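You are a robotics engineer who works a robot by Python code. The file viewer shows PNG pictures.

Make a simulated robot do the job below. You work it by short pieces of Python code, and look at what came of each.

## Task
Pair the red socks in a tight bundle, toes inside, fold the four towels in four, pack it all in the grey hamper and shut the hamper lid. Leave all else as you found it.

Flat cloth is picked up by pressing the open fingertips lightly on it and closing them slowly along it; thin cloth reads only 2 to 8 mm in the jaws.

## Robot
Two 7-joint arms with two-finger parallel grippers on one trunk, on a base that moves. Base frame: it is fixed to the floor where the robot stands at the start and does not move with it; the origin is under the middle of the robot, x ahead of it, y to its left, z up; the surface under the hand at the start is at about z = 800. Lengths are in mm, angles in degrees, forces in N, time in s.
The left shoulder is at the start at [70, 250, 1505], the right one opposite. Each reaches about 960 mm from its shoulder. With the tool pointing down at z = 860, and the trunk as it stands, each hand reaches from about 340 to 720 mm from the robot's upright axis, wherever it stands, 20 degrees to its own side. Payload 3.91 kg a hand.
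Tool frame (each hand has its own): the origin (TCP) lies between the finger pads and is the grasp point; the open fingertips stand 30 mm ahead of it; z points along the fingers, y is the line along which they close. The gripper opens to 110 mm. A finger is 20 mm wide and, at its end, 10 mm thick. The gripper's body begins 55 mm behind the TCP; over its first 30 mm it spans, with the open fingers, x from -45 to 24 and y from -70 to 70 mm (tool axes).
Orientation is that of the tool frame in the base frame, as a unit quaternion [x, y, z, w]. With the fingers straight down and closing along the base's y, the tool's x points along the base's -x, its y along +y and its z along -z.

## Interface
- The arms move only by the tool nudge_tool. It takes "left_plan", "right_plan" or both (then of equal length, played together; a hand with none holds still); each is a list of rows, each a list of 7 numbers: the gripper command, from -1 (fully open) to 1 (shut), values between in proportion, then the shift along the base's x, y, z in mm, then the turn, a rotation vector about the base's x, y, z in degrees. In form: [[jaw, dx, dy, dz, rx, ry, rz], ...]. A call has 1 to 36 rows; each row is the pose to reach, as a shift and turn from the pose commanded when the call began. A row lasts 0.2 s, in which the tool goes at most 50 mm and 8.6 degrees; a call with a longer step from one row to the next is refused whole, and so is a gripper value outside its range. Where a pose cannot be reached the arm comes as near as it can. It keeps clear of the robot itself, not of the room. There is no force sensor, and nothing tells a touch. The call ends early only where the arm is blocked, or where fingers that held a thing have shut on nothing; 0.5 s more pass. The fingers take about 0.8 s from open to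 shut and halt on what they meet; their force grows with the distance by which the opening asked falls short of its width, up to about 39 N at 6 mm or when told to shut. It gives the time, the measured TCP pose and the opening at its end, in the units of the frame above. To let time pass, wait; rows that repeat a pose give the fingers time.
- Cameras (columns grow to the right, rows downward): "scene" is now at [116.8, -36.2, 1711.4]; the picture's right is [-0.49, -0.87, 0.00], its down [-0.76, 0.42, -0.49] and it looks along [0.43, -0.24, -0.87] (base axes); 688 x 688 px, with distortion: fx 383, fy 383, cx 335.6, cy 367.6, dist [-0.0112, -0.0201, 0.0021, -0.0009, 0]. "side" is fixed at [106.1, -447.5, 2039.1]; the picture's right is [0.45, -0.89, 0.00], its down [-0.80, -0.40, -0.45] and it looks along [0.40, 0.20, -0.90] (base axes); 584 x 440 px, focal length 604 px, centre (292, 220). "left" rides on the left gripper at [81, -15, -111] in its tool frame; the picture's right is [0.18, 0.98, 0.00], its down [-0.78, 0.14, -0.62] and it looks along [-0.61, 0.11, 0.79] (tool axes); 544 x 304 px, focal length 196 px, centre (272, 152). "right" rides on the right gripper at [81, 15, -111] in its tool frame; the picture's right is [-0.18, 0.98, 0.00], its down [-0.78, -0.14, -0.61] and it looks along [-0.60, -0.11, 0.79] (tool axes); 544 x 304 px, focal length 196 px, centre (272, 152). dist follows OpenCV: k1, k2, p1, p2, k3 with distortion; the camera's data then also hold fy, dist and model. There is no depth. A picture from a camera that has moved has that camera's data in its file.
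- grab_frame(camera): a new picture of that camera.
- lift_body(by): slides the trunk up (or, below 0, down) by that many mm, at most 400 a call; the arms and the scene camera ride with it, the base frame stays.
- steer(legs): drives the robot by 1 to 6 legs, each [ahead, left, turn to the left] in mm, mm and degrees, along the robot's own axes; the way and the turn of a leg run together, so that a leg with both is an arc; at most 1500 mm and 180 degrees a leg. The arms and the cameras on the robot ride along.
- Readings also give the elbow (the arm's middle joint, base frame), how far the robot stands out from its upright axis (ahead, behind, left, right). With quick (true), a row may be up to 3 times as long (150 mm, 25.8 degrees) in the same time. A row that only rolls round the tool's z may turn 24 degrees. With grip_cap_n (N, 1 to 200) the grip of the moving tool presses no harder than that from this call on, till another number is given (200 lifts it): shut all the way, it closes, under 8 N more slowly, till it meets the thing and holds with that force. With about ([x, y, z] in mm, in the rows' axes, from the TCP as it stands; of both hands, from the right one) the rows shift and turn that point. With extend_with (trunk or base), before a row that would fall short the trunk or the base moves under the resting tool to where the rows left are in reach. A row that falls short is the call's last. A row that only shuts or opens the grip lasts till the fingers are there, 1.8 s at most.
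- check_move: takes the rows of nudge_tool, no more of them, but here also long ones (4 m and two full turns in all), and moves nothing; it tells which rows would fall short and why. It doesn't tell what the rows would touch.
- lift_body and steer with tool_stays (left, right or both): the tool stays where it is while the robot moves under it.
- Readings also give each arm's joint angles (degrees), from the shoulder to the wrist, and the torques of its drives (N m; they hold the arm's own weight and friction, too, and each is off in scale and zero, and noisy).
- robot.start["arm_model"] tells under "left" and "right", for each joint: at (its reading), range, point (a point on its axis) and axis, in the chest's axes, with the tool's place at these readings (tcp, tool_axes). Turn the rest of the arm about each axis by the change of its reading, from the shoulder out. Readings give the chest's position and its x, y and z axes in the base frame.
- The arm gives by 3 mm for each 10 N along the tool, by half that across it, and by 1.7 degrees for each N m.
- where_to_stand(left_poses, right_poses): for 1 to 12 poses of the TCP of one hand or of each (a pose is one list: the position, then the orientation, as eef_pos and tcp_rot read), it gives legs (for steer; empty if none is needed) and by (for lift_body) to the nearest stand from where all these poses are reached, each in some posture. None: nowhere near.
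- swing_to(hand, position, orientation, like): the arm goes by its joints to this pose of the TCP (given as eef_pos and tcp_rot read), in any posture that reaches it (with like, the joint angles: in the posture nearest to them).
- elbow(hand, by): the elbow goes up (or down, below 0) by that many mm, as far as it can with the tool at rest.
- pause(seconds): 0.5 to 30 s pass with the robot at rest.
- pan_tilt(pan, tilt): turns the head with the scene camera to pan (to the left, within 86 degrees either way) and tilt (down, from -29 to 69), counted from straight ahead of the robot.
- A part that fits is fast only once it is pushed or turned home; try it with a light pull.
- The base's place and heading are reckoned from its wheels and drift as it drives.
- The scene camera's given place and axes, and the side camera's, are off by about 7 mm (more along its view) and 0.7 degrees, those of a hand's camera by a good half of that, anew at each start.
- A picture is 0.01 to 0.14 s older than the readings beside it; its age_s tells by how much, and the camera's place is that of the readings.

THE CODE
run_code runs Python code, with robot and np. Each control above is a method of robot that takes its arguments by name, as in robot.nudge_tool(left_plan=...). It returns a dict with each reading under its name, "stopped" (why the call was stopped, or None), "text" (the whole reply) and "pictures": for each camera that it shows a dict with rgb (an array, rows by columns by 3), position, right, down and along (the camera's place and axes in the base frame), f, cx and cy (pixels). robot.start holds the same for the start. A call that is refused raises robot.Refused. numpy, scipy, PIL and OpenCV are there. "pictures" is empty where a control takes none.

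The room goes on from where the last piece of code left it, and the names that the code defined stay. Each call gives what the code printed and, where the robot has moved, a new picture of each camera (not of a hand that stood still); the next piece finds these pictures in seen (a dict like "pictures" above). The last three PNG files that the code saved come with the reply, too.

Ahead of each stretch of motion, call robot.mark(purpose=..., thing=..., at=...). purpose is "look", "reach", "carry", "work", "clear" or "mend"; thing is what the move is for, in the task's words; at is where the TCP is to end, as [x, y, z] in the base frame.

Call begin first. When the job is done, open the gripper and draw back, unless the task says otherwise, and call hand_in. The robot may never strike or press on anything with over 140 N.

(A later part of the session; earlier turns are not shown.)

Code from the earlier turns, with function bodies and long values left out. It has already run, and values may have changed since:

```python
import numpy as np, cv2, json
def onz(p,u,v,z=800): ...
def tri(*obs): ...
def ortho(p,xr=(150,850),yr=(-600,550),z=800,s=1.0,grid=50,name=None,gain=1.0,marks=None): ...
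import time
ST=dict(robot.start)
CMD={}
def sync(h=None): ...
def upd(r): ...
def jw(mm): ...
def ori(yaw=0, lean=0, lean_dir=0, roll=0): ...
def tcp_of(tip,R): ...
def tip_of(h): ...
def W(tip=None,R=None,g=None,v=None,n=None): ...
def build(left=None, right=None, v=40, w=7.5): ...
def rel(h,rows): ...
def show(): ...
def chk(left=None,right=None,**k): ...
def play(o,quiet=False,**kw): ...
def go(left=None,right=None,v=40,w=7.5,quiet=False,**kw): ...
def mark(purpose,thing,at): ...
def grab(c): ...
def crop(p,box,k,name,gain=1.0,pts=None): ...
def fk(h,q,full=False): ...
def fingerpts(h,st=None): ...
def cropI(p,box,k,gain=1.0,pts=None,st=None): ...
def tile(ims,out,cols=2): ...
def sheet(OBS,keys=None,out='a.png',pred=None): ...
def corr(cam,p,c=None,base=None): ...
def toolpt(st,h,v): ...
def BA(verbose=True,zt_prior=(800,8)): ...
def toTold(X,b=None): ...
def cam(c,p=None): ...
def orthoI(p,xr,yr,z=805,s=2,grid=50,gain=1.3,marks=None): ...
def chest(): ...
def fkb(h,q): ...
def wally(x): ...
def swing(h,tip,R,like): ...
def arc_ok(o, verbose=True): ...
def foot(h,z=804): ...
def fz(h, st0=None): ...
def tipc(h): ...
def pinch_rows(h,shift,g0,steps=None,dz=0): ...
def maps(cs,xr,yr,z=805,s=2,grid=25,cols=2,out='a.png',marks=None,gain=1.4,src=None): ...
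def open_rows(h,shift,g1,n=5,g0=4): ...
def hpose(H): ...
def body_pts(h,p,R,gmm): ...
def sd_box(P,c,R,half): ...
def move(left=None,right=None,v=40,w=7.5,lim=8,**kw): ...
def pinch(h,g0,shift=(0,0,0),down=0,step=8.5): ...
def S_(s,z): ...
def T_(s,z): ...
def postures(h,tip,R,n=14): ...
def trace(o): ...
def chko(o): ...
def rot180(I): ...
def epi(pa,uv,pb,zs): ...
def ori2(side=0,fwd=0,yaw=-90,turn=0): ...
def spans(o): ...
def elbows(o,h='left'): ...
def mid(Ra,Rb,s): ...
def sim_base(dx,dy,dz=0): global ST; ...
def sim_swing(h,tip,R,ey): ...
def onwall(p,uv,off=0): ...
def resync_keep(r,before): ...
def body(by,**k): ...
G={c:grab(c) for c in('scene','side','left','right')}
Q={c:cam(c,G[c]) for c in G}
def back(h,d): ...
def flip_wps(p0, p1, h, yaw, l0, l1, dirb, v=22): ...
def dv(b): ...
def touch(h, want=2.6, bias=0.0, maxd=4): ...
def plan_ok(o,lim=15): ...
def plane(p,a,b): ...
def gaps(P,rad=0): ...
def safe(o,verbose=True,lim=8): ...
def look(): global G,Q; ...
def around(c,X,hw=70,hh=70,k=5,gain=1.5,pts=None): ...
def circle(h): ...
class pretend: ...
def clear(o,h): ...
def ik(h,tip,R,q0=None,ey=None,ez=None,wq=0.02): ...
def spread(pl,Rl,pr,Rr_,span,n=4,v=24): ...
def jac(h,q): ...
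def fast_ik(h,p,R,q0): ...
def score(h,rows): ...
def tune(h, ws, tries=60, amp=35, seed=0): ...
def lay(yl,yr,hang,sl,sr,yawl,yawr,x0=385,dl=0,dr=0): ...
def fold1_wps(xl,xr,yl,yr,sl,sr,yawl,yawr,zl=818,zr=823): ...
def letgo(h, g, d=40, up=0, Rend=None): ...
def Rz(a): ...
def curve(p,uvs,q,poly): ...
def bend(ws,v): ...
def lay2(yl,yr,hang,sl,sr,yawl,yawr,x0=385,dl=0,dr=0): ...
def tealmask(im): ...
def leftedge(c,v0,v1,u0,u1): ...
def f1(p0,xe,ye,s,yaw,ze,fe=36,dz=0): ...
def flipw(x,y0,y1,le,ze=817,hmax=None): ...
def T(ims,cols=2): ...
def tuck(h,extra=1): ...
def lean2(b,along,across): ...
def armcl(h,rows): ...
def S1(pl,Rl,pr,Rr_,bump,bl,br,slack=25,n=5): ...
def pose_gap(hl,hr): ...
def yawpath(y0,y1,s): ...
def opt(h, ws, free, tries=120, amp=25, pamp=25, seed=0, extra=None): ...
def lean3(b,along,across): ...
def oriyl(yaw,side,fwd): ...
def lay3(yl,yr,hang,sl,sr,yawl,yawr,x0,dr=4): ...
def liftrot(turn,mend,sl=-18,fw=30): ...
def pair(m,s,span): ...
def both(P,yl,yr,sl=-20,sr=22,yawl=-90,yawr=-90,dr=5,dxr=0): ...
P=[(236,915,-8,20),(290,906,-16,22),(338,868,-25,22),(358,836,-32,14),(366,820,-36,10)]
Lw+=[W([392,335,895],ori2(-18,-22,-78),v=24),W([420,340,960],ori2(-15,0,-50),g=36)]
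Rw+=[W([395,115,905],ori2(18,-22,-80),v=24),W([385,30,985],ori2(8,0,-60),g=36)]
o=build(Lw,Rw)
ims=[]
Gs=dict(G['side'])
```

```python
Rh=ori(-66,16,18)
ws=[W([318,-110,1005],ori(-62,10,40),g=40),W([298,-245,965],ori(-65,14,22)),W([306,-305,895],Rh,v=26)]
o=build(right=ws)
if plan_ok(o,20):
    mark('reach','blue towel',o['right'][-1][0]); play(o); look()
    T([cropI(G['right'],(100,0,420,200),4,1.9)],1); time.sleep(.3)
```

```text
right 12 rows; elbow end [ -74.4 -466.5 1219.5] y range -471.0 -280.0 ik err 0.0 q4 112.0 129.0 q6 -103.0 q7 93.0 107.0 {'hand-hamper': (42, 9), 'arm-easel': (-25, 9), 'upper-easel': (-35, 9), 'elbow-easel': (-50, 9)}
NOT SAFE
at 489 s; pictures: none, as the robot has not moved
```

```python
qR0=list(ST['right_joint angles']); e,lo=circle('right')
qt,er,el=ik('right',tipc('right'),CMD['right'][1],None,ey=lo[1]-30,ez=lo[2],wq=0.001); print(qt.round(),el.round())
for nm,q in(('now',qR0),('tucked',list(qt))):
  ST['right_joint angles']=q
  for yaw,l,ld in((-66,16,18),(-66,25,-10),(-90,22,-5),(-66,22,-35),(-90,25,-30)):
    Rh=ori(yaw,l,ld); R0=CMD['right'][1]
    ws=[W([325,-110,1000],mid(R0,Rh,.4),g=40),W([302,-245,960],mid(R0,Rh,.8)),W([306,-305,895],Rh,v=26)]
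    print(nm,yaw,l,ld,armcl('right',build(right=ws)['right']))
ST['right_joint angles']=qR0
```

```text
right elbow [ 126.7 -249.9 1104.9] lowest [  68.4 -162.1 1089.3]
[   6.    3.  -23.  106.   13. -106.   95.] [  88. -192. 1091.]
now -66 16 18 {'cl': -20, 'ce': -45, 'err': np.float64(1.0), 'jm': np.float64(6.8), 'q6': 60, 'tot': 207, 'sw': 70, 'el': array([ -78., -462., 1216.]), 'q': array([-31.,  41.,  -3., 112.,  31., -60.,  92.])}
now -66 25 -10 {'cl': -28, 'ce': -53, 'err': np.float64(1.4), 'jm': np.float64(7.5), 'q6': 55, 'tot': 201, 'sw': 73, 'el': array([ -84., -467., 1224.]), 'q': array([-33.,  42., -10., 115.,   9., -55., 108.])}
now -90 22 -5 {'cl': 15, 'ce': -10, 'err': np.float64(1.2), 'jm': np.float64(6.8), 'q6': 59, 'tot': 197, 'sw': 60, 'el': array([-115., -417., 1192.]), 'q': array([-33.,  32.,   0., 115.,  16., -59., 115.])}
now -66 22 -35 {'cl': -22, 'ce': -47, 'err': np.float64(1.2), 'jm': np.float64(5.8), 'q6': 70, 'tot': 176, 'sw': 68, 'el': array([ -47., -467., 1211.]), 'q': array([-25.,  43., -17., 115.,   6., -70., 111.])}
now -90 25 -30 {'cl': 12, 'ce': -13, 'err': np.float64(1.4), 'jm': np.float64(6.3), 'q6': 67, 'tot': 205, 'sw': 57, 'el': array([ -94., -423., 1187.]), 'q': array([-30.,  34.,  -8., 115.,   1., -67., 126.])}
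tucked -66 16 18 {'cl': 39, 'ce': 15, 'err': np.float64(1.0), 'jm': np.float64(6.8), 'q6': 66, 'tot': 208, 'sw': 55, 'el': array([-108., -400., 1176.]), 'q': array([-31.,  29.,   6., 112.,  29., -66.,  79.])}
tucked -66 25 -10 {'cl': 33, 'ce': 8, 'err': np.float64(0.0), 'jm': np.float64(7.6), 'q6': 57, 'tot': 194, 'sw': 57, 'el': array([-126., -404., 1187.]), 'q': array([-34.,  29.,   0., 115.,  10., -57.,  92.])}
tucked -90 22 -5 {'cl': 41, 'ce': 60, 'err': np.float64(1.1), 'jm': np.float64(7.2), 'q6': 62, 'tot': 184, 'sw': 44, 'el': array([-140., -343., 1158.]), 'q': array([-32.,  19.,   9., 115.,  15., -62., 100.])}
tucked -66 22 -35 {'cl': 6, 'ce': -19, 'err': np.float64(1.2), 'jm': np.float64(7.0), 'q6': 71, 'tot': 184, 'sw': 59, 'el': array([ -74., -436., 1191.]), 'q': array([-27.,  36., -11., 115.,   5., -71., 103.])}
tucked -90 25 -30 {'cl': 41, 'ce': 41, 'err': np.float64(1.3), 'jm': np.float64(7.1), 'q6': 67, 'tot': 193, 'sw': 44, 'el': array([-125., -362., 1160.]), 'q': array([-31.,  23.,   0., 115.,  -0., -67., 113.])}
at 489 s; pictures: none, as the robot has not moved
```

```python
Rh=ori(-86,22,2); R0=CMD['right'][1]
o=build(right=[W([345,-50,1002],mid(R0,Rh,.4),g=38),W([308,-140,998],mid(R0,Rh,.8),g=40)])
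if plan_ok(o,25):
    mark('reach','blue towel',tcp_of(np.array([306,-305,895.]),Rh))
    if play(o,quiet=True):
        tuck('right',0)
        o=build(right=[W([300,-245,960],Rh),W([306,-305,895],Rh,v=26)])
        if plan_ok(o,25) and armcl('right',o['right'])['ce']>60:
            play(o); look(); T([cropI(G['right'],(100,0,420,200),4,1.9)],1); time.sleep(.3)
```

```text
right 5 rows; elbow end [ -42.3 -382.7 1144.8] y range -383.0 -277.0 ik err 0.0 q4 114.0 131.0 q6 -102.0 q7 110.0 120.0 {'upper-easel': (35, 4), 'elbow-easel': (20, 4)}
NOT SAFE
at 489 s; pictures: none, as the robot has not moved
```

```python
mark('reach','blue towel',tcp_of(np.array([306,-305,895.]),Rh))
tuck('right',-3)
ws=[W([345,-60,1000],mid(R0,Rh,.4),g=38),W([312,-150,995],mid(R0,Rh,.8),g=40),W([300,-245,958],Rh),W([306,-305,895],Rh,v=26)]
o=build(right=ws); print(armcl('right',o['right']), elbows(o,'right')[:,1].round())
ws2=opt('right',ws,[0,1,2],tries=90,amp=16,pamp=0); o=build(right=ws2); print(elbows(o,'right')[:,1].round()); print(plan_ok(o,25))
```

```text
right elbow [ 126.7 -249.9 1104.9] lowest [  68.4 -162.1 1089.3]
None [81.1, -183.9, 1089.9] [5.3, 1.8, -22.4, 107.0, 10.8, -106.9, 93.6]
{'cl': 43, 'ce': 62, 'err': np.float64(1.5), 'jm': np.float64(6.6), 'q6': 61, 'tot': 209, 'sw': 47, 'el': array([-139., -353., 1162.]), 'q': array([-33.,  21.,   9., 114.,  20., -61.,  95.])} [-211. -234. -257. -277. -293. -312. -326. -335. -344. -351. -353.]
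[[ 23.   1.  12.   0.   0.   0.]
 [ -6.   7. -10.   0.   0.   0.]] ({'cl': 44, 'ce': 119, 'err': np.float64(0.1), 'jm': np.float64(10.0), 'q6': 67, 'tot': 267, 'sw': 26, 'el': array([-140., -244., 1126.]), 'q': array([-28.,   4.,  21., 114.,  18., -67.,  76.])}, 11)
[-206. -226. -246. -262. -273. -282. -287. -285. -276. -263. -244.]
right 11 rows; elbow end [-140.3 -243.9 1126.4] y range -287.0 -206.0 ik err 0.0 q4 113.0 125.0 q6 -105.0 q7 68.0 93.0 {'hand-hamper': (43, 8)}
check: every row is in reach
True
at 490 s; pictures: scene, side
```

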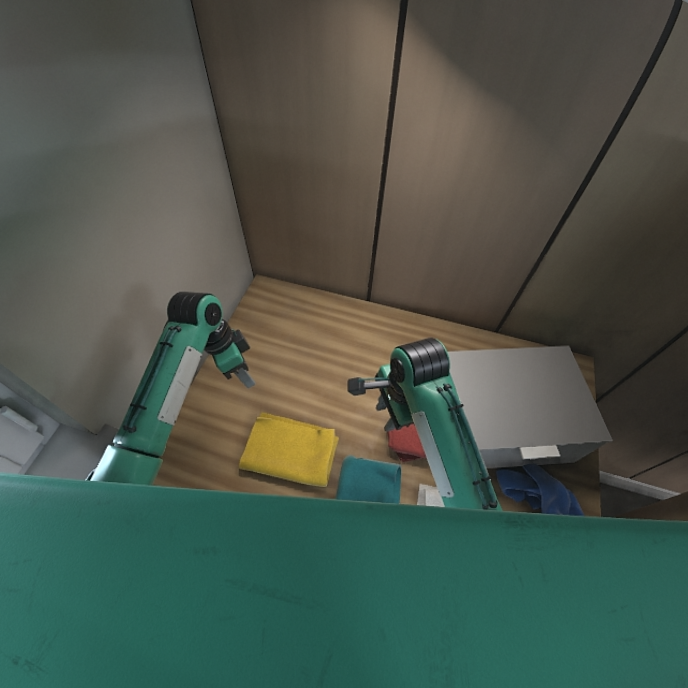

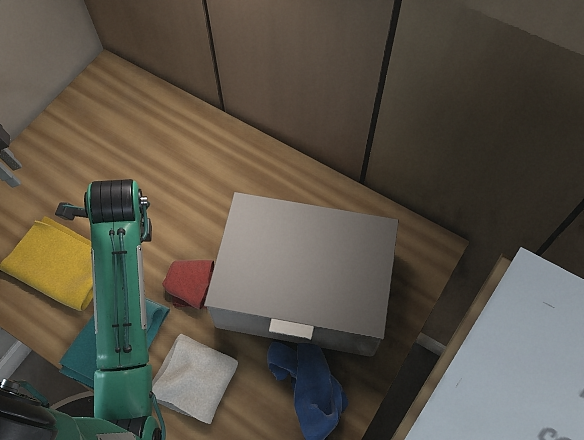

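```python
play(o); look(); T([cropI(G['right'],(120,0,440,200),4,1.9)],1); time.sleep(.3)
```

```text
rows 11 t 493.1 wall 1
left tip [419.9 339.5 960.8] err [ 0.  -0.6  0.8] w 36.0 elb [54.1, 411.0, 1112.0] q [13.8, 13.4, -10.9, 91.7, 31.0, -101.6, -43.5]
right tip [ 306.6 -304.5  895.4] err [0.6 0.4 0.4] w 38.8 elb [-143.0, -253.9, 1129.0] q [-28.9, 5.2, 19.9, 114.6, 17.9, -67.0, 77.3]
at 493 s; pictures: scene, right, side, p58.png
```

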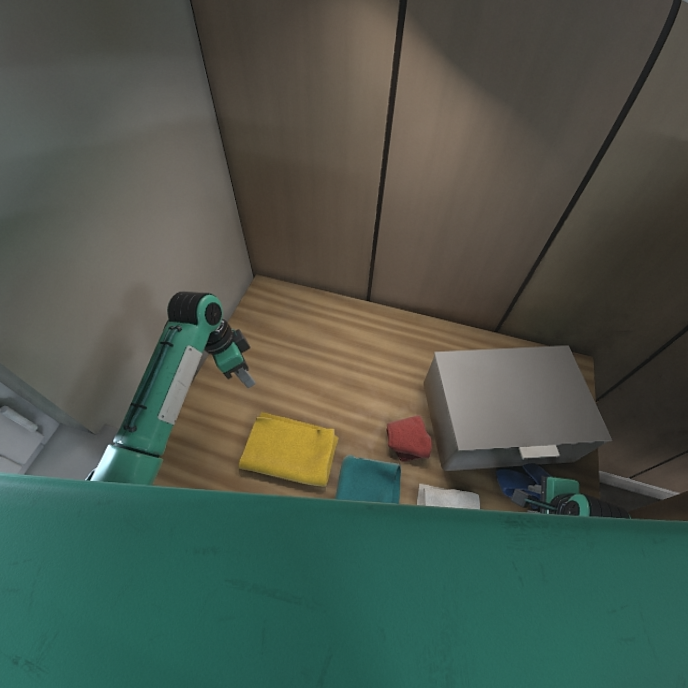

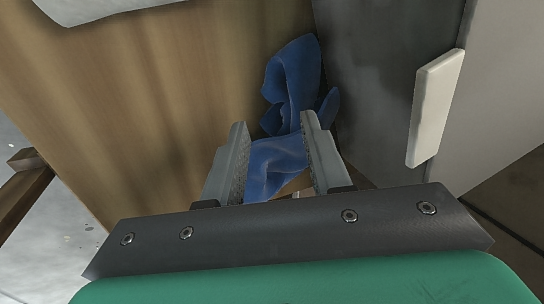

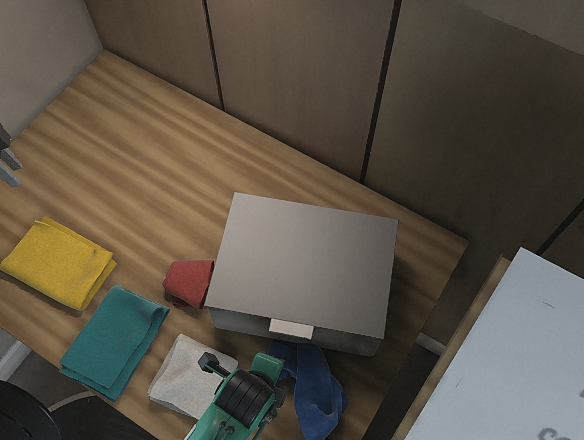

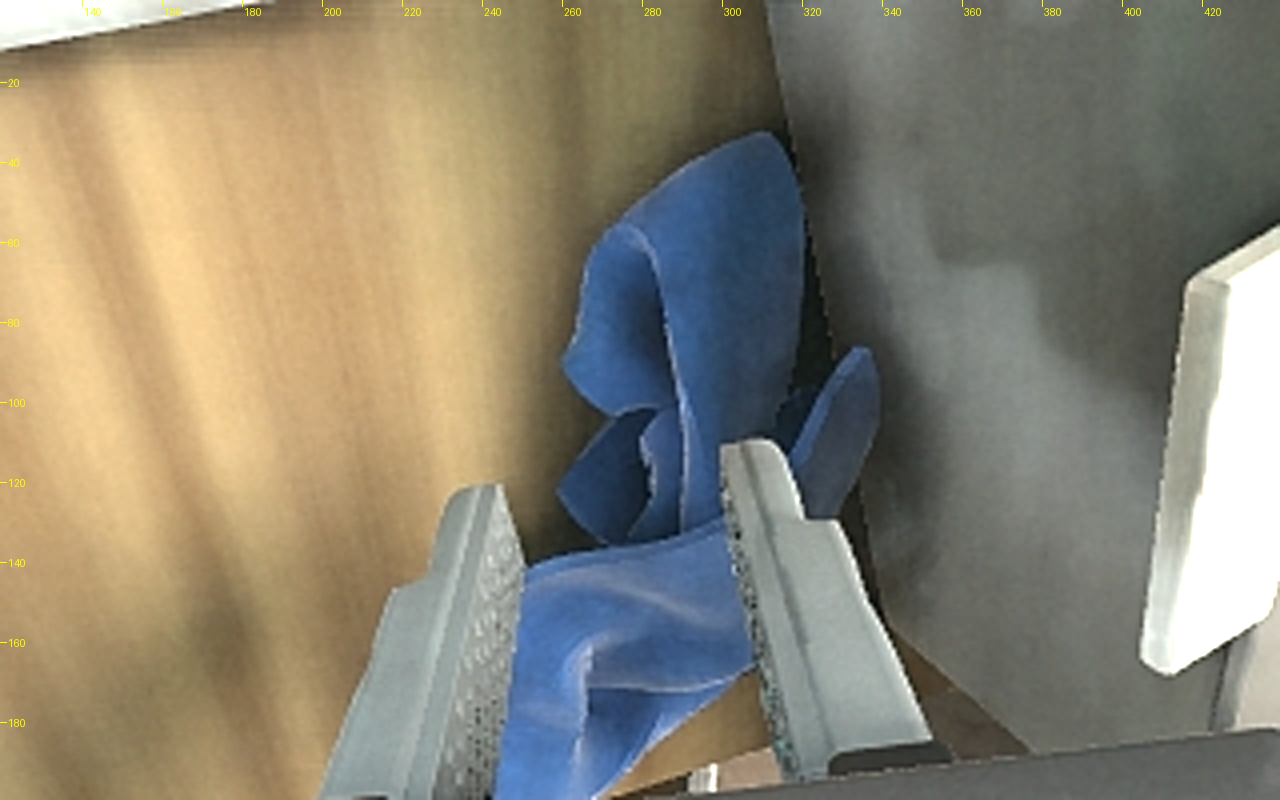

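```python
print(tri((Q['right'],260,89),(Q['side'],276.3,379.5)),tri((Q['right'],272,103),(Q['side'],287,375)),tri((Q['right'],268,60),(Q['side'],268.5,366)),tri((Q['right'],311,33),(Q['side'],272,341.5)),onz(Q['right'],258.5,122,803))
ims=[grab('right')['rgb'].astype(float) for k in range(4)]; Gr=dict(G['right']); Gr['rgb']=np.mean(ims,0).astype(np.uint8)
T([cropI(Gr,(240,40,320,145),10,2.4)],1); time.sleep(.3)
```

```text
(array([ 322.2, -302.3,  814.1]), [1.1, 1.1]) (array([ 335.5, -318.7,  819.4]), [2.1, 2.1]) (array([ 338.3, -275.9,  809.3]), [0.4, 0.4]) (array([ 385.9, -258.8,  813.3]), [0.9, 0.9]) [ 318.1 -346.5  803. ]
at 493 s; pictures: p59.png
```

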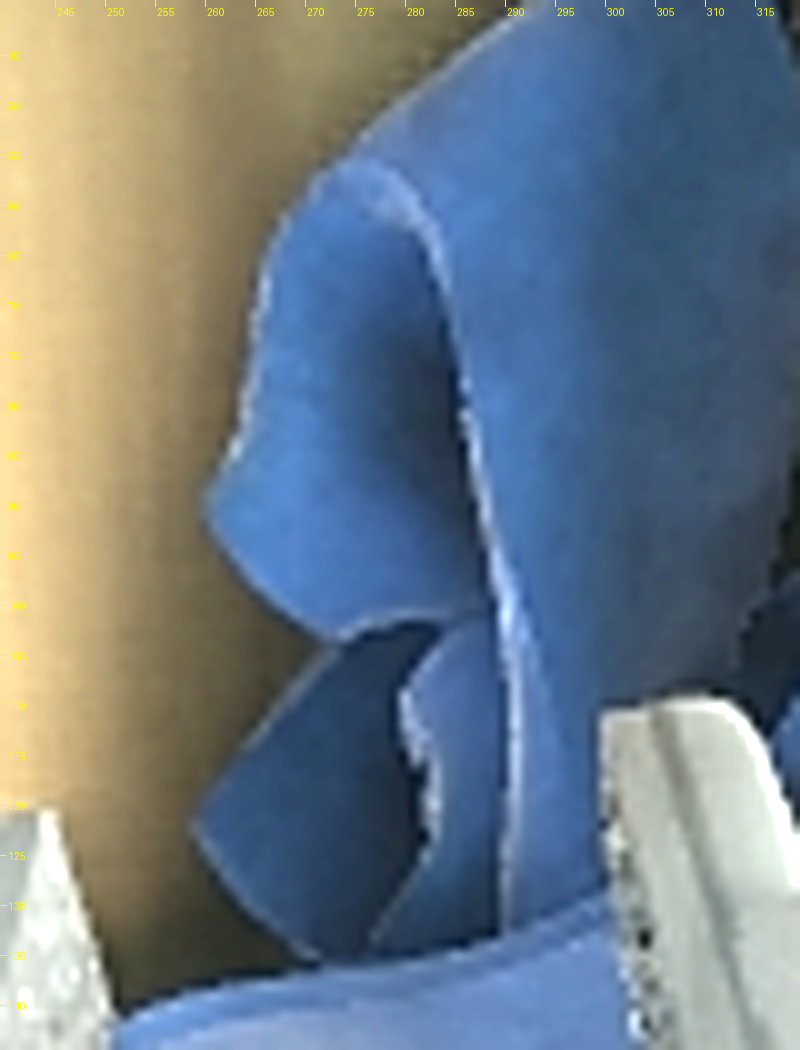

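```python
Rb=ori(-86,38,4); tp=np.array([331,-301,817.0])
ws=[W([308,-303,850],ori(-86,35,4),g=30,v=20),W(tp+[-7,-.5,5],Rb,g=28,v=14),W(tp,v=7)]
o=build(right=ws); print(armcl('right',o['right']))
if plan_ok(o,10):
    mark('reach','blue towel',o['right'][-1][0]); play(o); print(touch('right',bias=.5)); look(); T([cropI(G['right'],(200,30,360,180),6,2.2)],1); time.sleep(.3)
```

```text
{'cl': 34, 'ce': 152, 'err': np.float64(0.4), 'jm': np.float64(10.9), 'q6': 35, 'tot': 81, 'sw': 33, 'el': array([-143., -250., 1128.]), 'q': array([-29.,   5.,  17.,  97.,  27., -35.,  68.])}
right 6 rows; elbow end [-142.8 -250.4 1128.1] y range -251.0 -246.0 ik err 0.0 q4 97.0 110.0 q6 -56.0 q7 68.0 74.0 {'hand-hamper': (34, 5), 'hand-table': (35, 5)}
check: every row is in reach
rows 6 t 494.7 wall 1
left tip [419.6 339.4 961. ] err [-0.3 -0.7  1. ] w 36.0 elb [54.1, 411.0, 1112.0] q [13.8, 13.3, -10.9, 91.7, 31.0, -101.6, -43.5]
right tip [ 331.1 -300.   817.7] err [0.1 1.1 0.8] w 28.8 elb [-144.1, -245.9, 1128.1] q [-28.9, 4.2, 17.6, 97.8, 26.9, -35.2, 67.3]
(2.3403226082017228, np.float64(0.2596773917982773))
at 495 s; pictures: scene, right, side, p60.png
```

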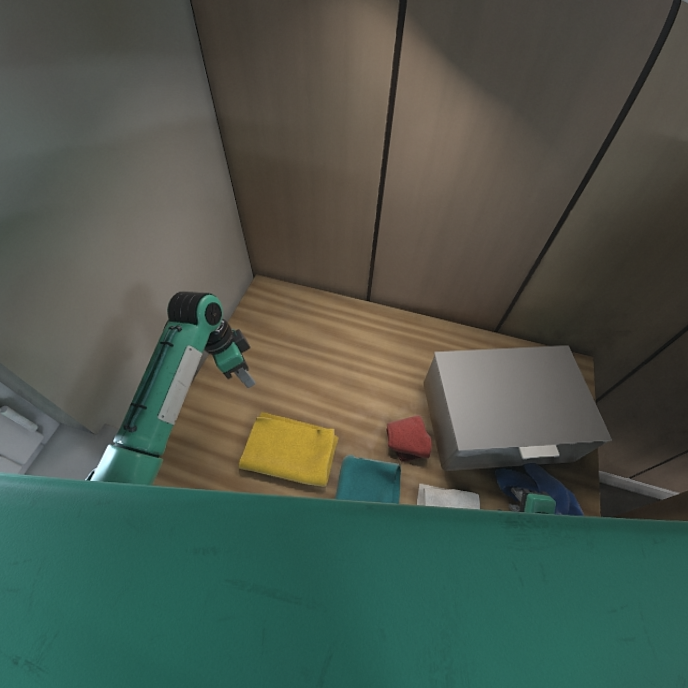

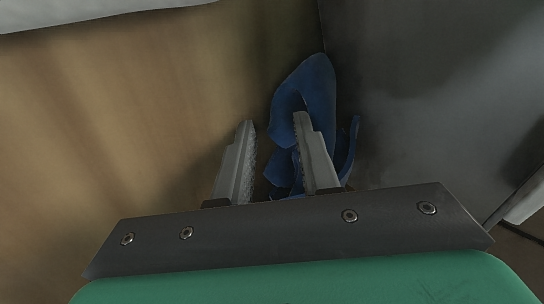

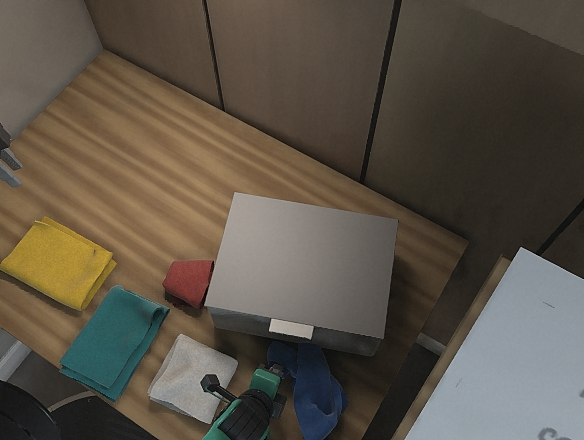

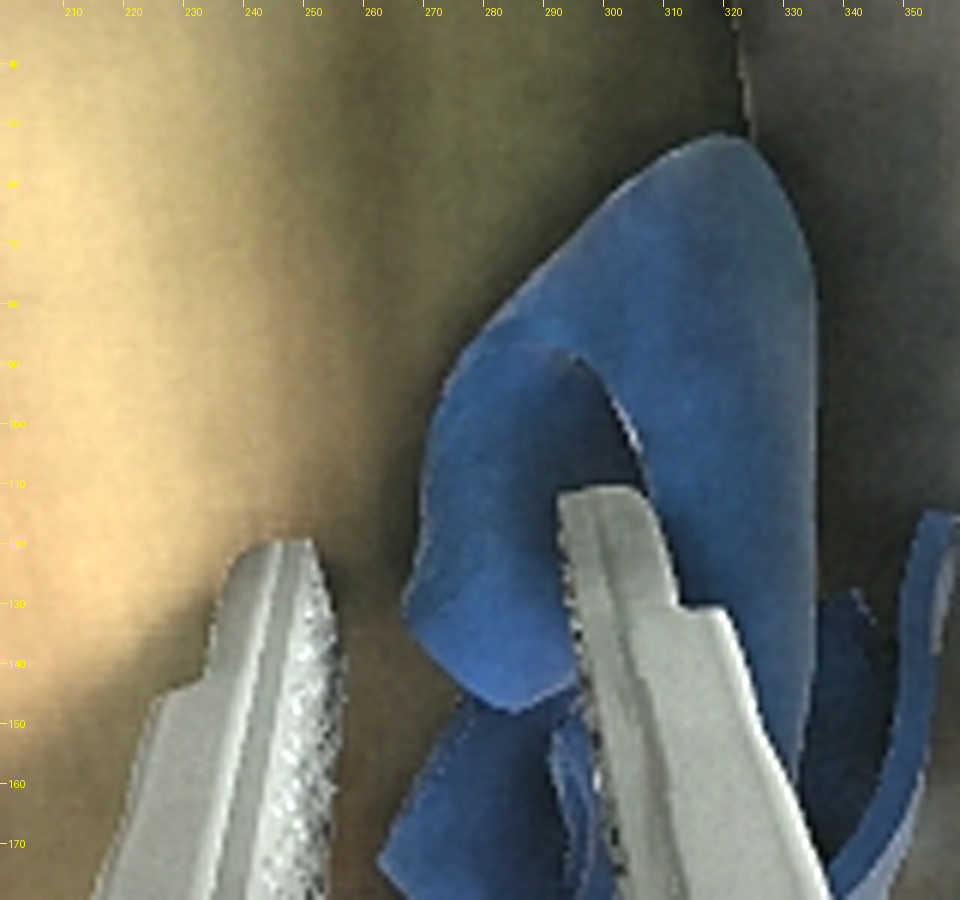

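```python
p,R=CMD['right']; rows=[]
for g,s in((28,(2,0,-3)),(22,(5,0,-5)),(15,(8,0,-7.2)),(6,(11,0,-10)),(0,(12,0,-11)),(0,(12,0,-11))): rows.append((p+np.array(s),R,jw(g)))
mark('work','blue towel',rows[-1][0]); play({'right':rows}); look(); T([cropI(G['right'],(200,30,360,180),6,2.2)],1); time.sleep(.3)
```

```text
rows 6 t 496.1 wall 2
left tip [419.1 339.9 960.9] err [-0.8 -0.1  0.9] w 36.0 elb [54.1, 411.0, 1112.0] q [13.8, 13.3, -10.9, 91.6, 31.0, -101.5, -43.5]
right tip [ 343.5 -299.6  810.3] err [0.4 1.5 4.3] w 2.5 elb [-130.8, -248.1, 1122.9] q [-26.9, 4.7, 17.2, 95.3, 27.2, -34.4, 66.9]
at 496 s; pictures: scene, right, side, p61.png
```

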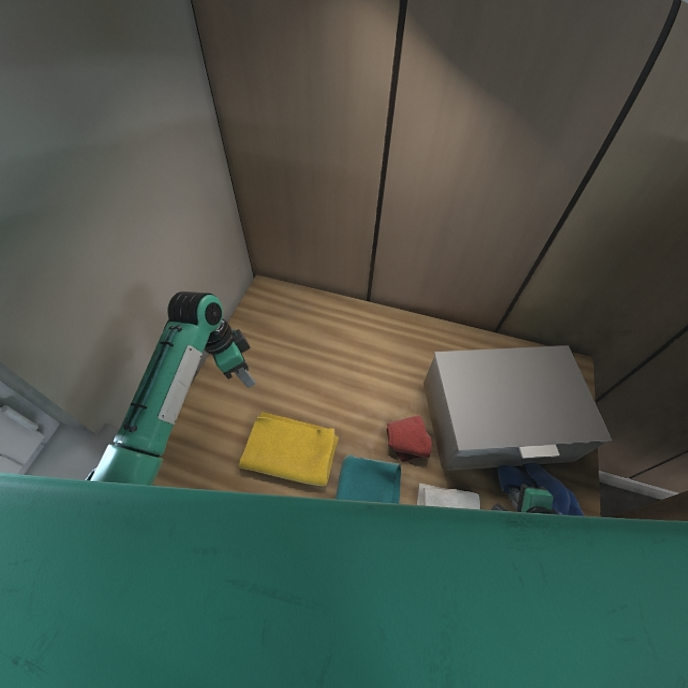

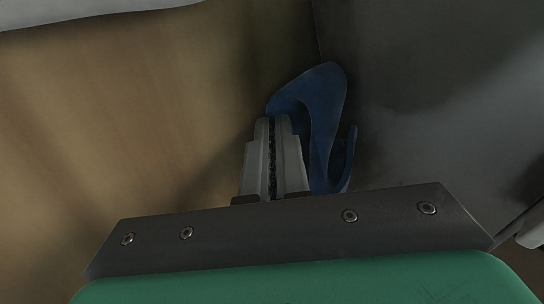

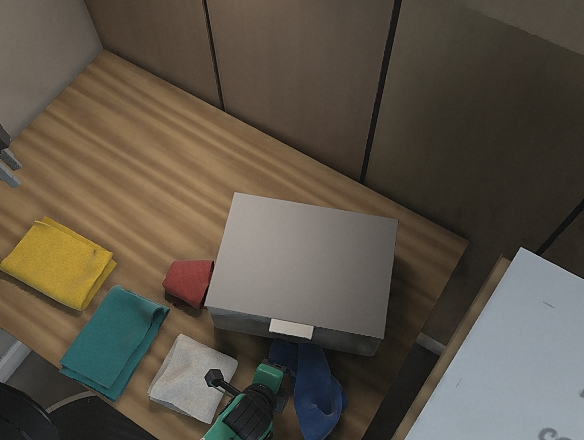

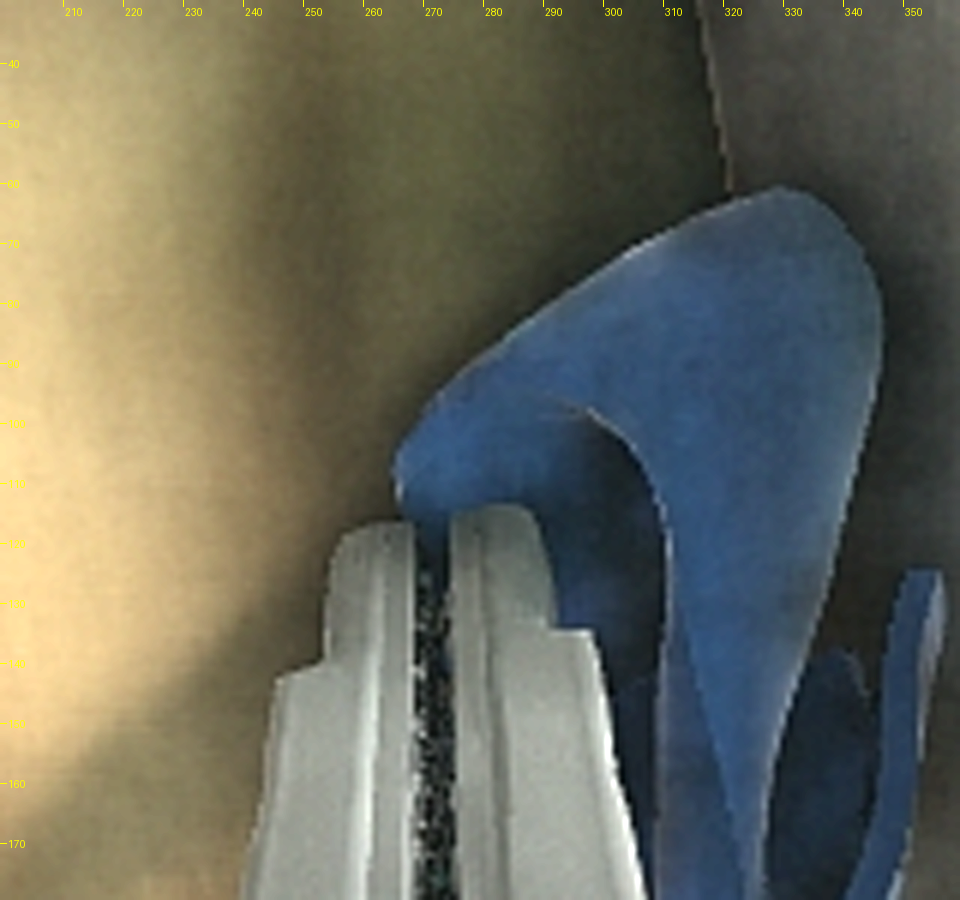

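```python
t0=tipc('right')
mark('carry','blue towel',[290,-295,915])
if move(right=[W(t0+[-10,0,18],v=12),W([300,-296,885],ori(-86,36,4),v=22)],lim=10):
    look(); T([cropI(G['right'],(160,30,400,200),5,2.0)],1); time.sleep(.3)
```

```text
right 5 rows; elbow end [-183.8 -239.8 1147.7] y range -248.0 -240.0 ik err 0.0 q4 96.0 112.0 q6 -45.0 q7 67.0 71.0 {'hand-hamper': (28, 0), 'hand-table': (33, 0)}
rows 5 t 497.9 wall 2
left tip [419.6 340.1 960.7] err [-0.2  0.   0.7] w 36.0 elb [53.9, 412.1, 1112.0] q [13.8, 13.4, -10.9, 91.7, 31.0, -101.6, -43.5]
right tip [ 300.8 -294.9  885.1] err [0.9 1.2 0.1] w 2.5 elb [-184.1, -236.1, 1148.1] q [-35.0, 1.7, 20.1, 112.5, 24.3, -45.4, 70.4]
at 498 s; pictures: scene, right, side, p62.png
```

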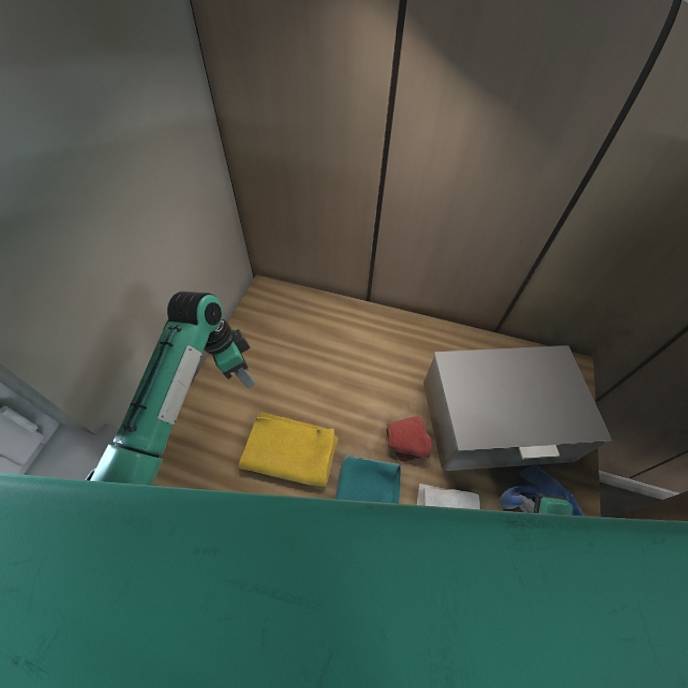

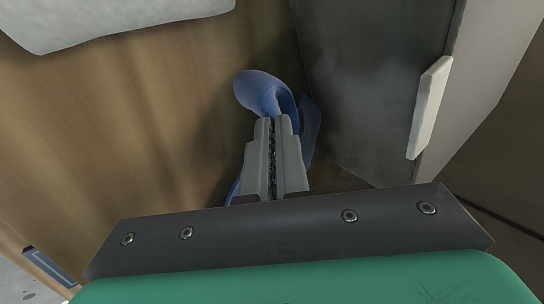

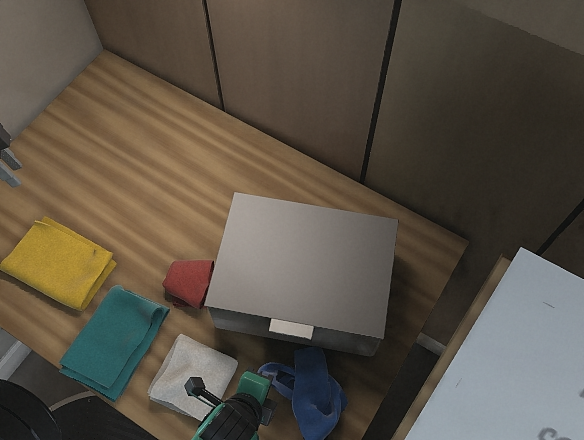

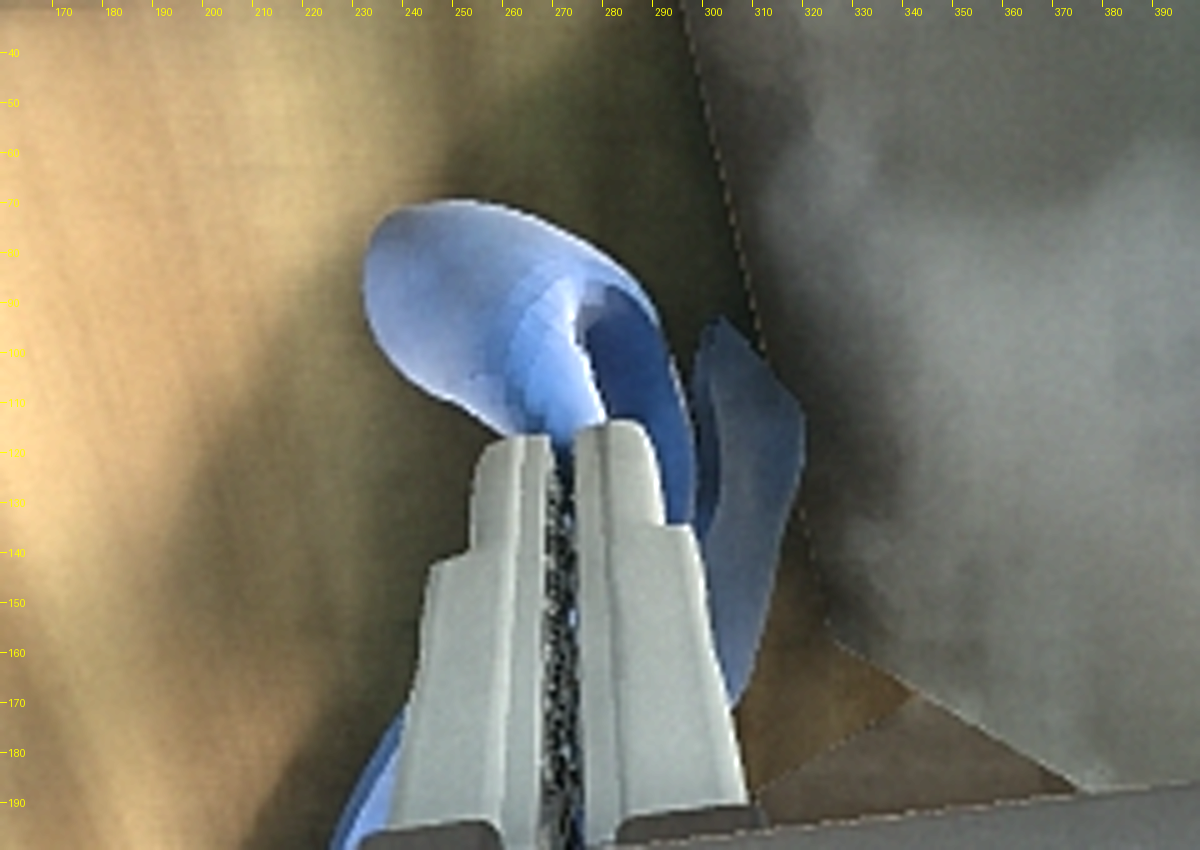

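```python
R0=CMD['right'][1]; t0=tipc('right'); res=[]
for tip in((335,-265,1330),(350,-230,1330)):
  for yaw in(-86,-60):
    for l in(60,80,100):
      for ld in(20,45,65,85):
        R1=ori(yaw,l,ld); tip=np.array(tip,float)
        ws=[W(t0+(tip-t0)*[s*s,s*s,s],mid(R0,R1,s)) for s in(.33,.66,1)]
        s=armcl('right',build(right=ws)['right']); res.append((tip.tolist(),yaw,l,ld,s))
res.sort(key=lambda r:-min(r[4]['cl'],40)-min(r[4]['ce'],70)+r[4]['err']*5+max(0,r[4]['jm']-14)*2+r[4]['sw']*.2)
for r in res[:8]: print(r)
```

```text
([350.0, -230.0, 1330.0], -86, 100, 45, {'cl': 53, 'ce': 70, 'err': np.float64(0.1), 'jm': np.float64(11.3), 'q6': 44, 'tot': 210, 'sw': 40, 'el': array([-145., -336., 1155.]), 'q': array([-32.,  16.,  39., 136., 118., -50.,  64.])})
([335.0, -265.0, 1330.0], -86, 100, 45, {'cl': 33, 'ce': 69, 'err': np.float64(0.1), 'jm': np.float64(11.2), 'q6': 44, 'tot': 221, 'sw': 44, 'el': array([-158., -342., 1165.]), 'q': array([-34.,  17.,  45., 133., 124., -55.,  62.])})
([350.0, -230.0, 1330.0], -60, 100, 45, {'cl': 56, 'ce': 48, 'err': np.float64(0.0), 'jm': np.float64(11.8), 'q6': 34, 'tot': 251, 'sw': 44, 'el': array([-151., -355., 1168.]), 'q': array([-34.,  19.,  38., 136., 120., -47.,  36.])})
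([335.0, -265.0, 1330.0], -60, 100, 45, {'cl': 35, 'ce': 48, 'err': np.float64(0.0), 'jm': np.float64(12.5), 'q6': 34, 'tot': 266, 'sw': 47, 'el': array([-165., -355., 1176.]), 'q': array([-36.,  19.,  44., 133., 126., -52.,  33.])})
([350.0, -230.0, 1330.0], -86, 80, 45, {'cl': 44, 'ce': 19, 'err': np.float64(0.0), 'jm': np.float64(8.6), 'q6': 47, 'tot': 208, 'sw': 44, 'el': array([-122., -398., 1179.]), 'q': array([-32.,  26.,  45., 142.,  98., -57.,  91.])})
([350.0, -230.0, 1330.0], -86, 100, 65, {'cl': 25, 'ce': 29, 'err': np.float64(0.1), 'jm': np.float64(12.9), 'q6': 48, 'tot': 235, 'sw': 38, 'el': array([ -80., -375., 1149.]), 'q': array([-23.,  24.,  38., 125., 128., -69.,  84.])})
([350.0, -230.0, 1330.0], -60, 100, 65, {'cl': 24, 'ce': 21, 'err': np.float64(0.2), 'jm': np.float64(12.9), 'q6': 46, 'tot': 240, 'sw': 41, 'el': array([ -85., -388., 1158.]), 'q': array([-25.,  26.,  38., 125., 130., -67.,  56.])})
([335.0, -265.0, 1330.0], -86, 80, 45, {'cl': 32, 'ce': 13, 'err': np.float64(0.0), 'jm': np.float64(8.5), 'q6': 47, 'tot': 212, 'sw': 48, 'el': array([-145., -401., 1194.]), 'q': array([-36.,  26.,  52., 139., 106., -59.,  85.])})
at 498 s; pictures: none, as the robot has not moved
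```

```python
R1=ori(-86,78,38); tip=np.array([325,-262,1170.])
ws=[W(t0+(tip-t0)*[s*s,s*s,s],mid(R0,R1,s),v=32) for s in(.33,.66,1)]
ws2=opt('right',ws,[0,1],tries=50,amp=12,pamp=0); o=build(right=ws2); print(elbows(o,'right')[:,1].round())
if plan_ok(o,20) and armcl('right',o['right'])['ce']>62:
    mark('carry','blue towel',o['right'][-1][0]); play(o)
```

```text
[[-3. 34.  2.  0.  0.  0.]
 [-8.  3. -3.  0.  0.  0.]] ({'cl': 64, 'ce': 102, 'err': np.float64(0.1), 'jm': np.float64(14.7), 'q6': 60, 'tot': 255, 'sw': 23, 'el': array([-136., -187., 1119.]), 'q': array([-25.,  -5.,  50., 129.,  89., -78.,  56.])}, 11)
[-254. -275. -297. -300. -298. -293. -283. -266. -248. -228. -208. -187.]
right 12 rows; elbow end [-136.3 -187.5 1119.2] y range -300.0 -187.0 ik err 0.0 q4 117.0 131.0 q6 -90.0 q7 56.0 84.0 {}
check: every row is in reach
rows 12 t 501.3 wall 4
left tip [419.6 339.8 960.8] err [-0.3 -0.3  0.8] w 36.0 elb [53.9, 412.1, 1112.0] q [13.8, 13.4, -10.9, 91.8, 31.1, -101.6, -43.5]
right tip [ 325.9 -262.1 1170.2] err [ 0.9 -0.   0.2] w 2.5 elb [-141.0, -190.9, 1122.0] q [-26.3, -4.9, 49.0, 129.9, 89.9, -76.5, 55.7]
at 501 s; pictures: scene, right, side
```

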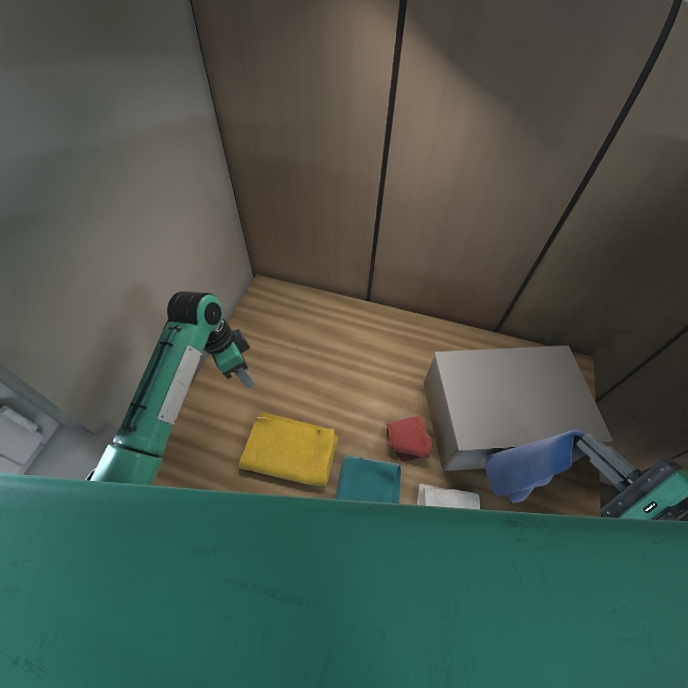

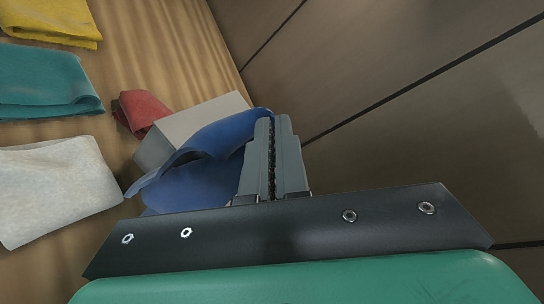

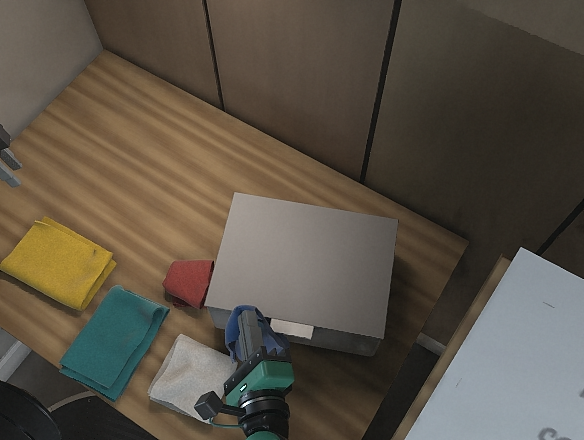

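```python
look()
T([cropI(G['scene'],(470,420,600,515),7,1.8),cropI(G['right'],(110,90,290,230),5,1.6)],2)
for z in(800,830,860,900,950): print(z,onz(Q['scene'],515,501,z).round(),onz(Q['scene'],497,490,z).round(),onz(Q['right'],124,196,z).round())
time.sleep(.3)
```

```text
800 [ 324. -305.  800.] [ 341. -264.  800.] [ 327. -207.  800.]
830 [ 314. -293.  830.] [ 331. -253.  830.] [ 319. -213.  830.]
860 [ 305. -281.  860.] [ 321. -242.  860.] [ 311. -218.  860.]
900 [ 293. -264.  900.] [ 308. -228.  900.] [ 300. -225.  900.]
950 [ 277. -244.  950.] [ 291. -209.  950.] [ 286. -234.  950.]
at 504 s; pictures: p63.png
```

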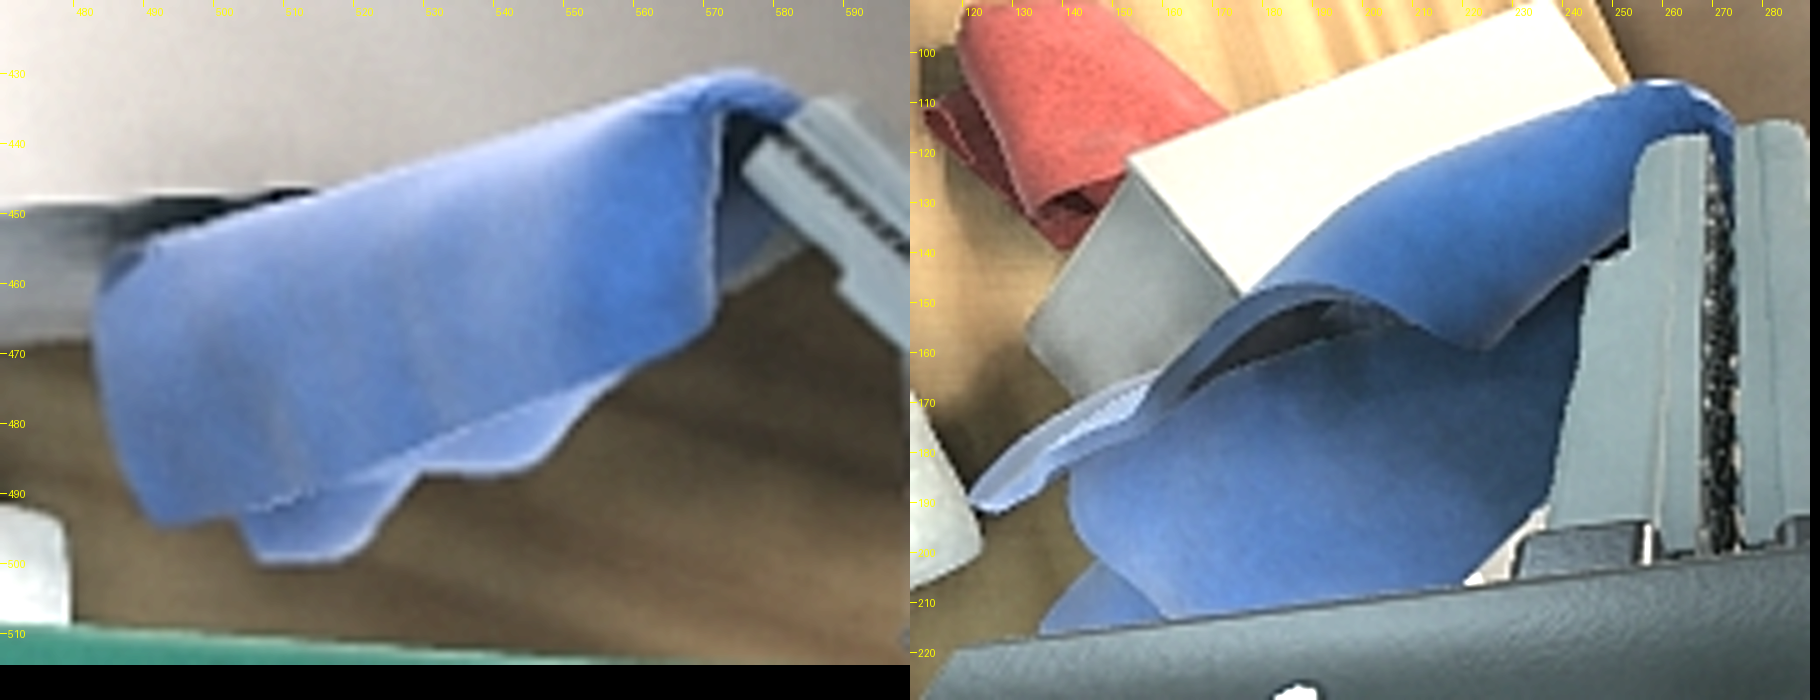

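```python
R0=CMD['right'][1]; R1=ori(-70,68,60)
ws=[W([345,-200,1290],ori(-86,88,42),v=32),W([400,-60,1325],ori(-80,82,50),v=34),W([470,60,1300],ori(-74,73,57),v=30),W([505,115,1255],R1,v=20)]
o=build(right=ws); print(elbows(o,'right')[:,1].round(),armcl('right',o['right']))
if plan_ok(o,20) and armcl('right',o['right'])['ce']>62:
    mark('carry','blue towel',o['right'][-1][0]); play(o); time.sleep(3); look()
    T([around('scene',[505,115,1080],90,110,4,1.7),around('side',[505,115,1080],110,110,4,1.7),cropI(G['right'],(60,40,330,240),3,1.6),cropI(G['left'],(0,0,544,304),1.5,1.6)],2); time.sleep(.3)
```

```text
[-199. -204. -205. -200. -199. -187. -148. -105.  -99.  -98.  -95.  -92.  -89.  -86.  -85.  -83.  -83.  -82.] {'cl': 67, 'ce': 193, 'err': np.float64(24.7), 'jm': np.float64(7.3), 'q6': 75, 'tot': 257, 'sw': 7, 'el': array([ 118., -111., 1105.]), 'q': array([ 13.,  -9.,  -6., 119.,  38., -79.,  94.])}
right 18 rows; elbow end [ 111.4  -82.2 1109.7] y range -205.0 -82.0 ik err 14.7 q4 119.0 143.0 q6 -90.0 q7 61.0 93.0 {}
NOT SAFE
at 504 s; pictures: none, as the robot has not moved
```

```python
ws=[W([338,-258,1290],ori(-86,96,42),v=32),W([400,-190,1355],ori(-84,96,48),v=32),W([475,-40,1345],ori(-78,84,55),v=34),W([502,70,1300],ori(-73,73,58),v=30),W([508,115,1255],R1,v=20)]
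o=build(right=ws); print(elbows(o,'right')[:,1].round(),armcl('right',o['right']))
if plan_ok(o,20) and armcl('right',o['right'])['ce']>62:
    mark('carry','blue towel',o['right'][-1][0]); play(o); time.sleep(3); look()
    T([around('scene',[505,115,1080],90,110,4,1.7),around('side',[505,115,1080],110,110,4,1.7),cropI(G['right'],(60,40,330,240),3,1.6),cropI(G['left'],(0,0,544,304),1.5,1.6)],2); time.sleep(.3)
```

```text
[-200. -205. -209. -212. -230. -243. -247. -248. -248. -243. -234. -224. -214. -202. -190. -180. -173. -167. -163. -161.] {'cl': 52, 'ce': 159, 'err': np.float64(0.8), 'jm': np.float64(6.4), 'q6': 71, 'tot': 294, 'sw': 2, 'el': array([ 136., -161., 1103.]), 'q': array([ 14.,  -1., -11., 118.,  41., -74., 101.])}
right 20 rows; elbow end [ 136.7 -161.1 1103.1] y range -248.0 -161.0 ik err 0.0 q4 118.0 137.0 q6 -77.0 q7 59.0 103.0 {}
check: every row is in reach
rows 20 t 509.1 wall 6
left tip [419.4 340.5 960.5] err [-0.4  0.4  0.5] w 36.0 elb [52.9, 411.9, 1111.1] q [13.6, 13.4, -10.9, 92.1, 31.1, -101.7, -43.4]
right tip [ 508.2  115.3 1255.7] err [0.1 0.4 0.7] w 2.5 elb [138.1, -170.8, 1102.0] q [13.8, 0.5, -12.0, 119.6, 40.3, -73.0, 102.3]
at 512 s; pictures: scene, right, side, p64.png
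```

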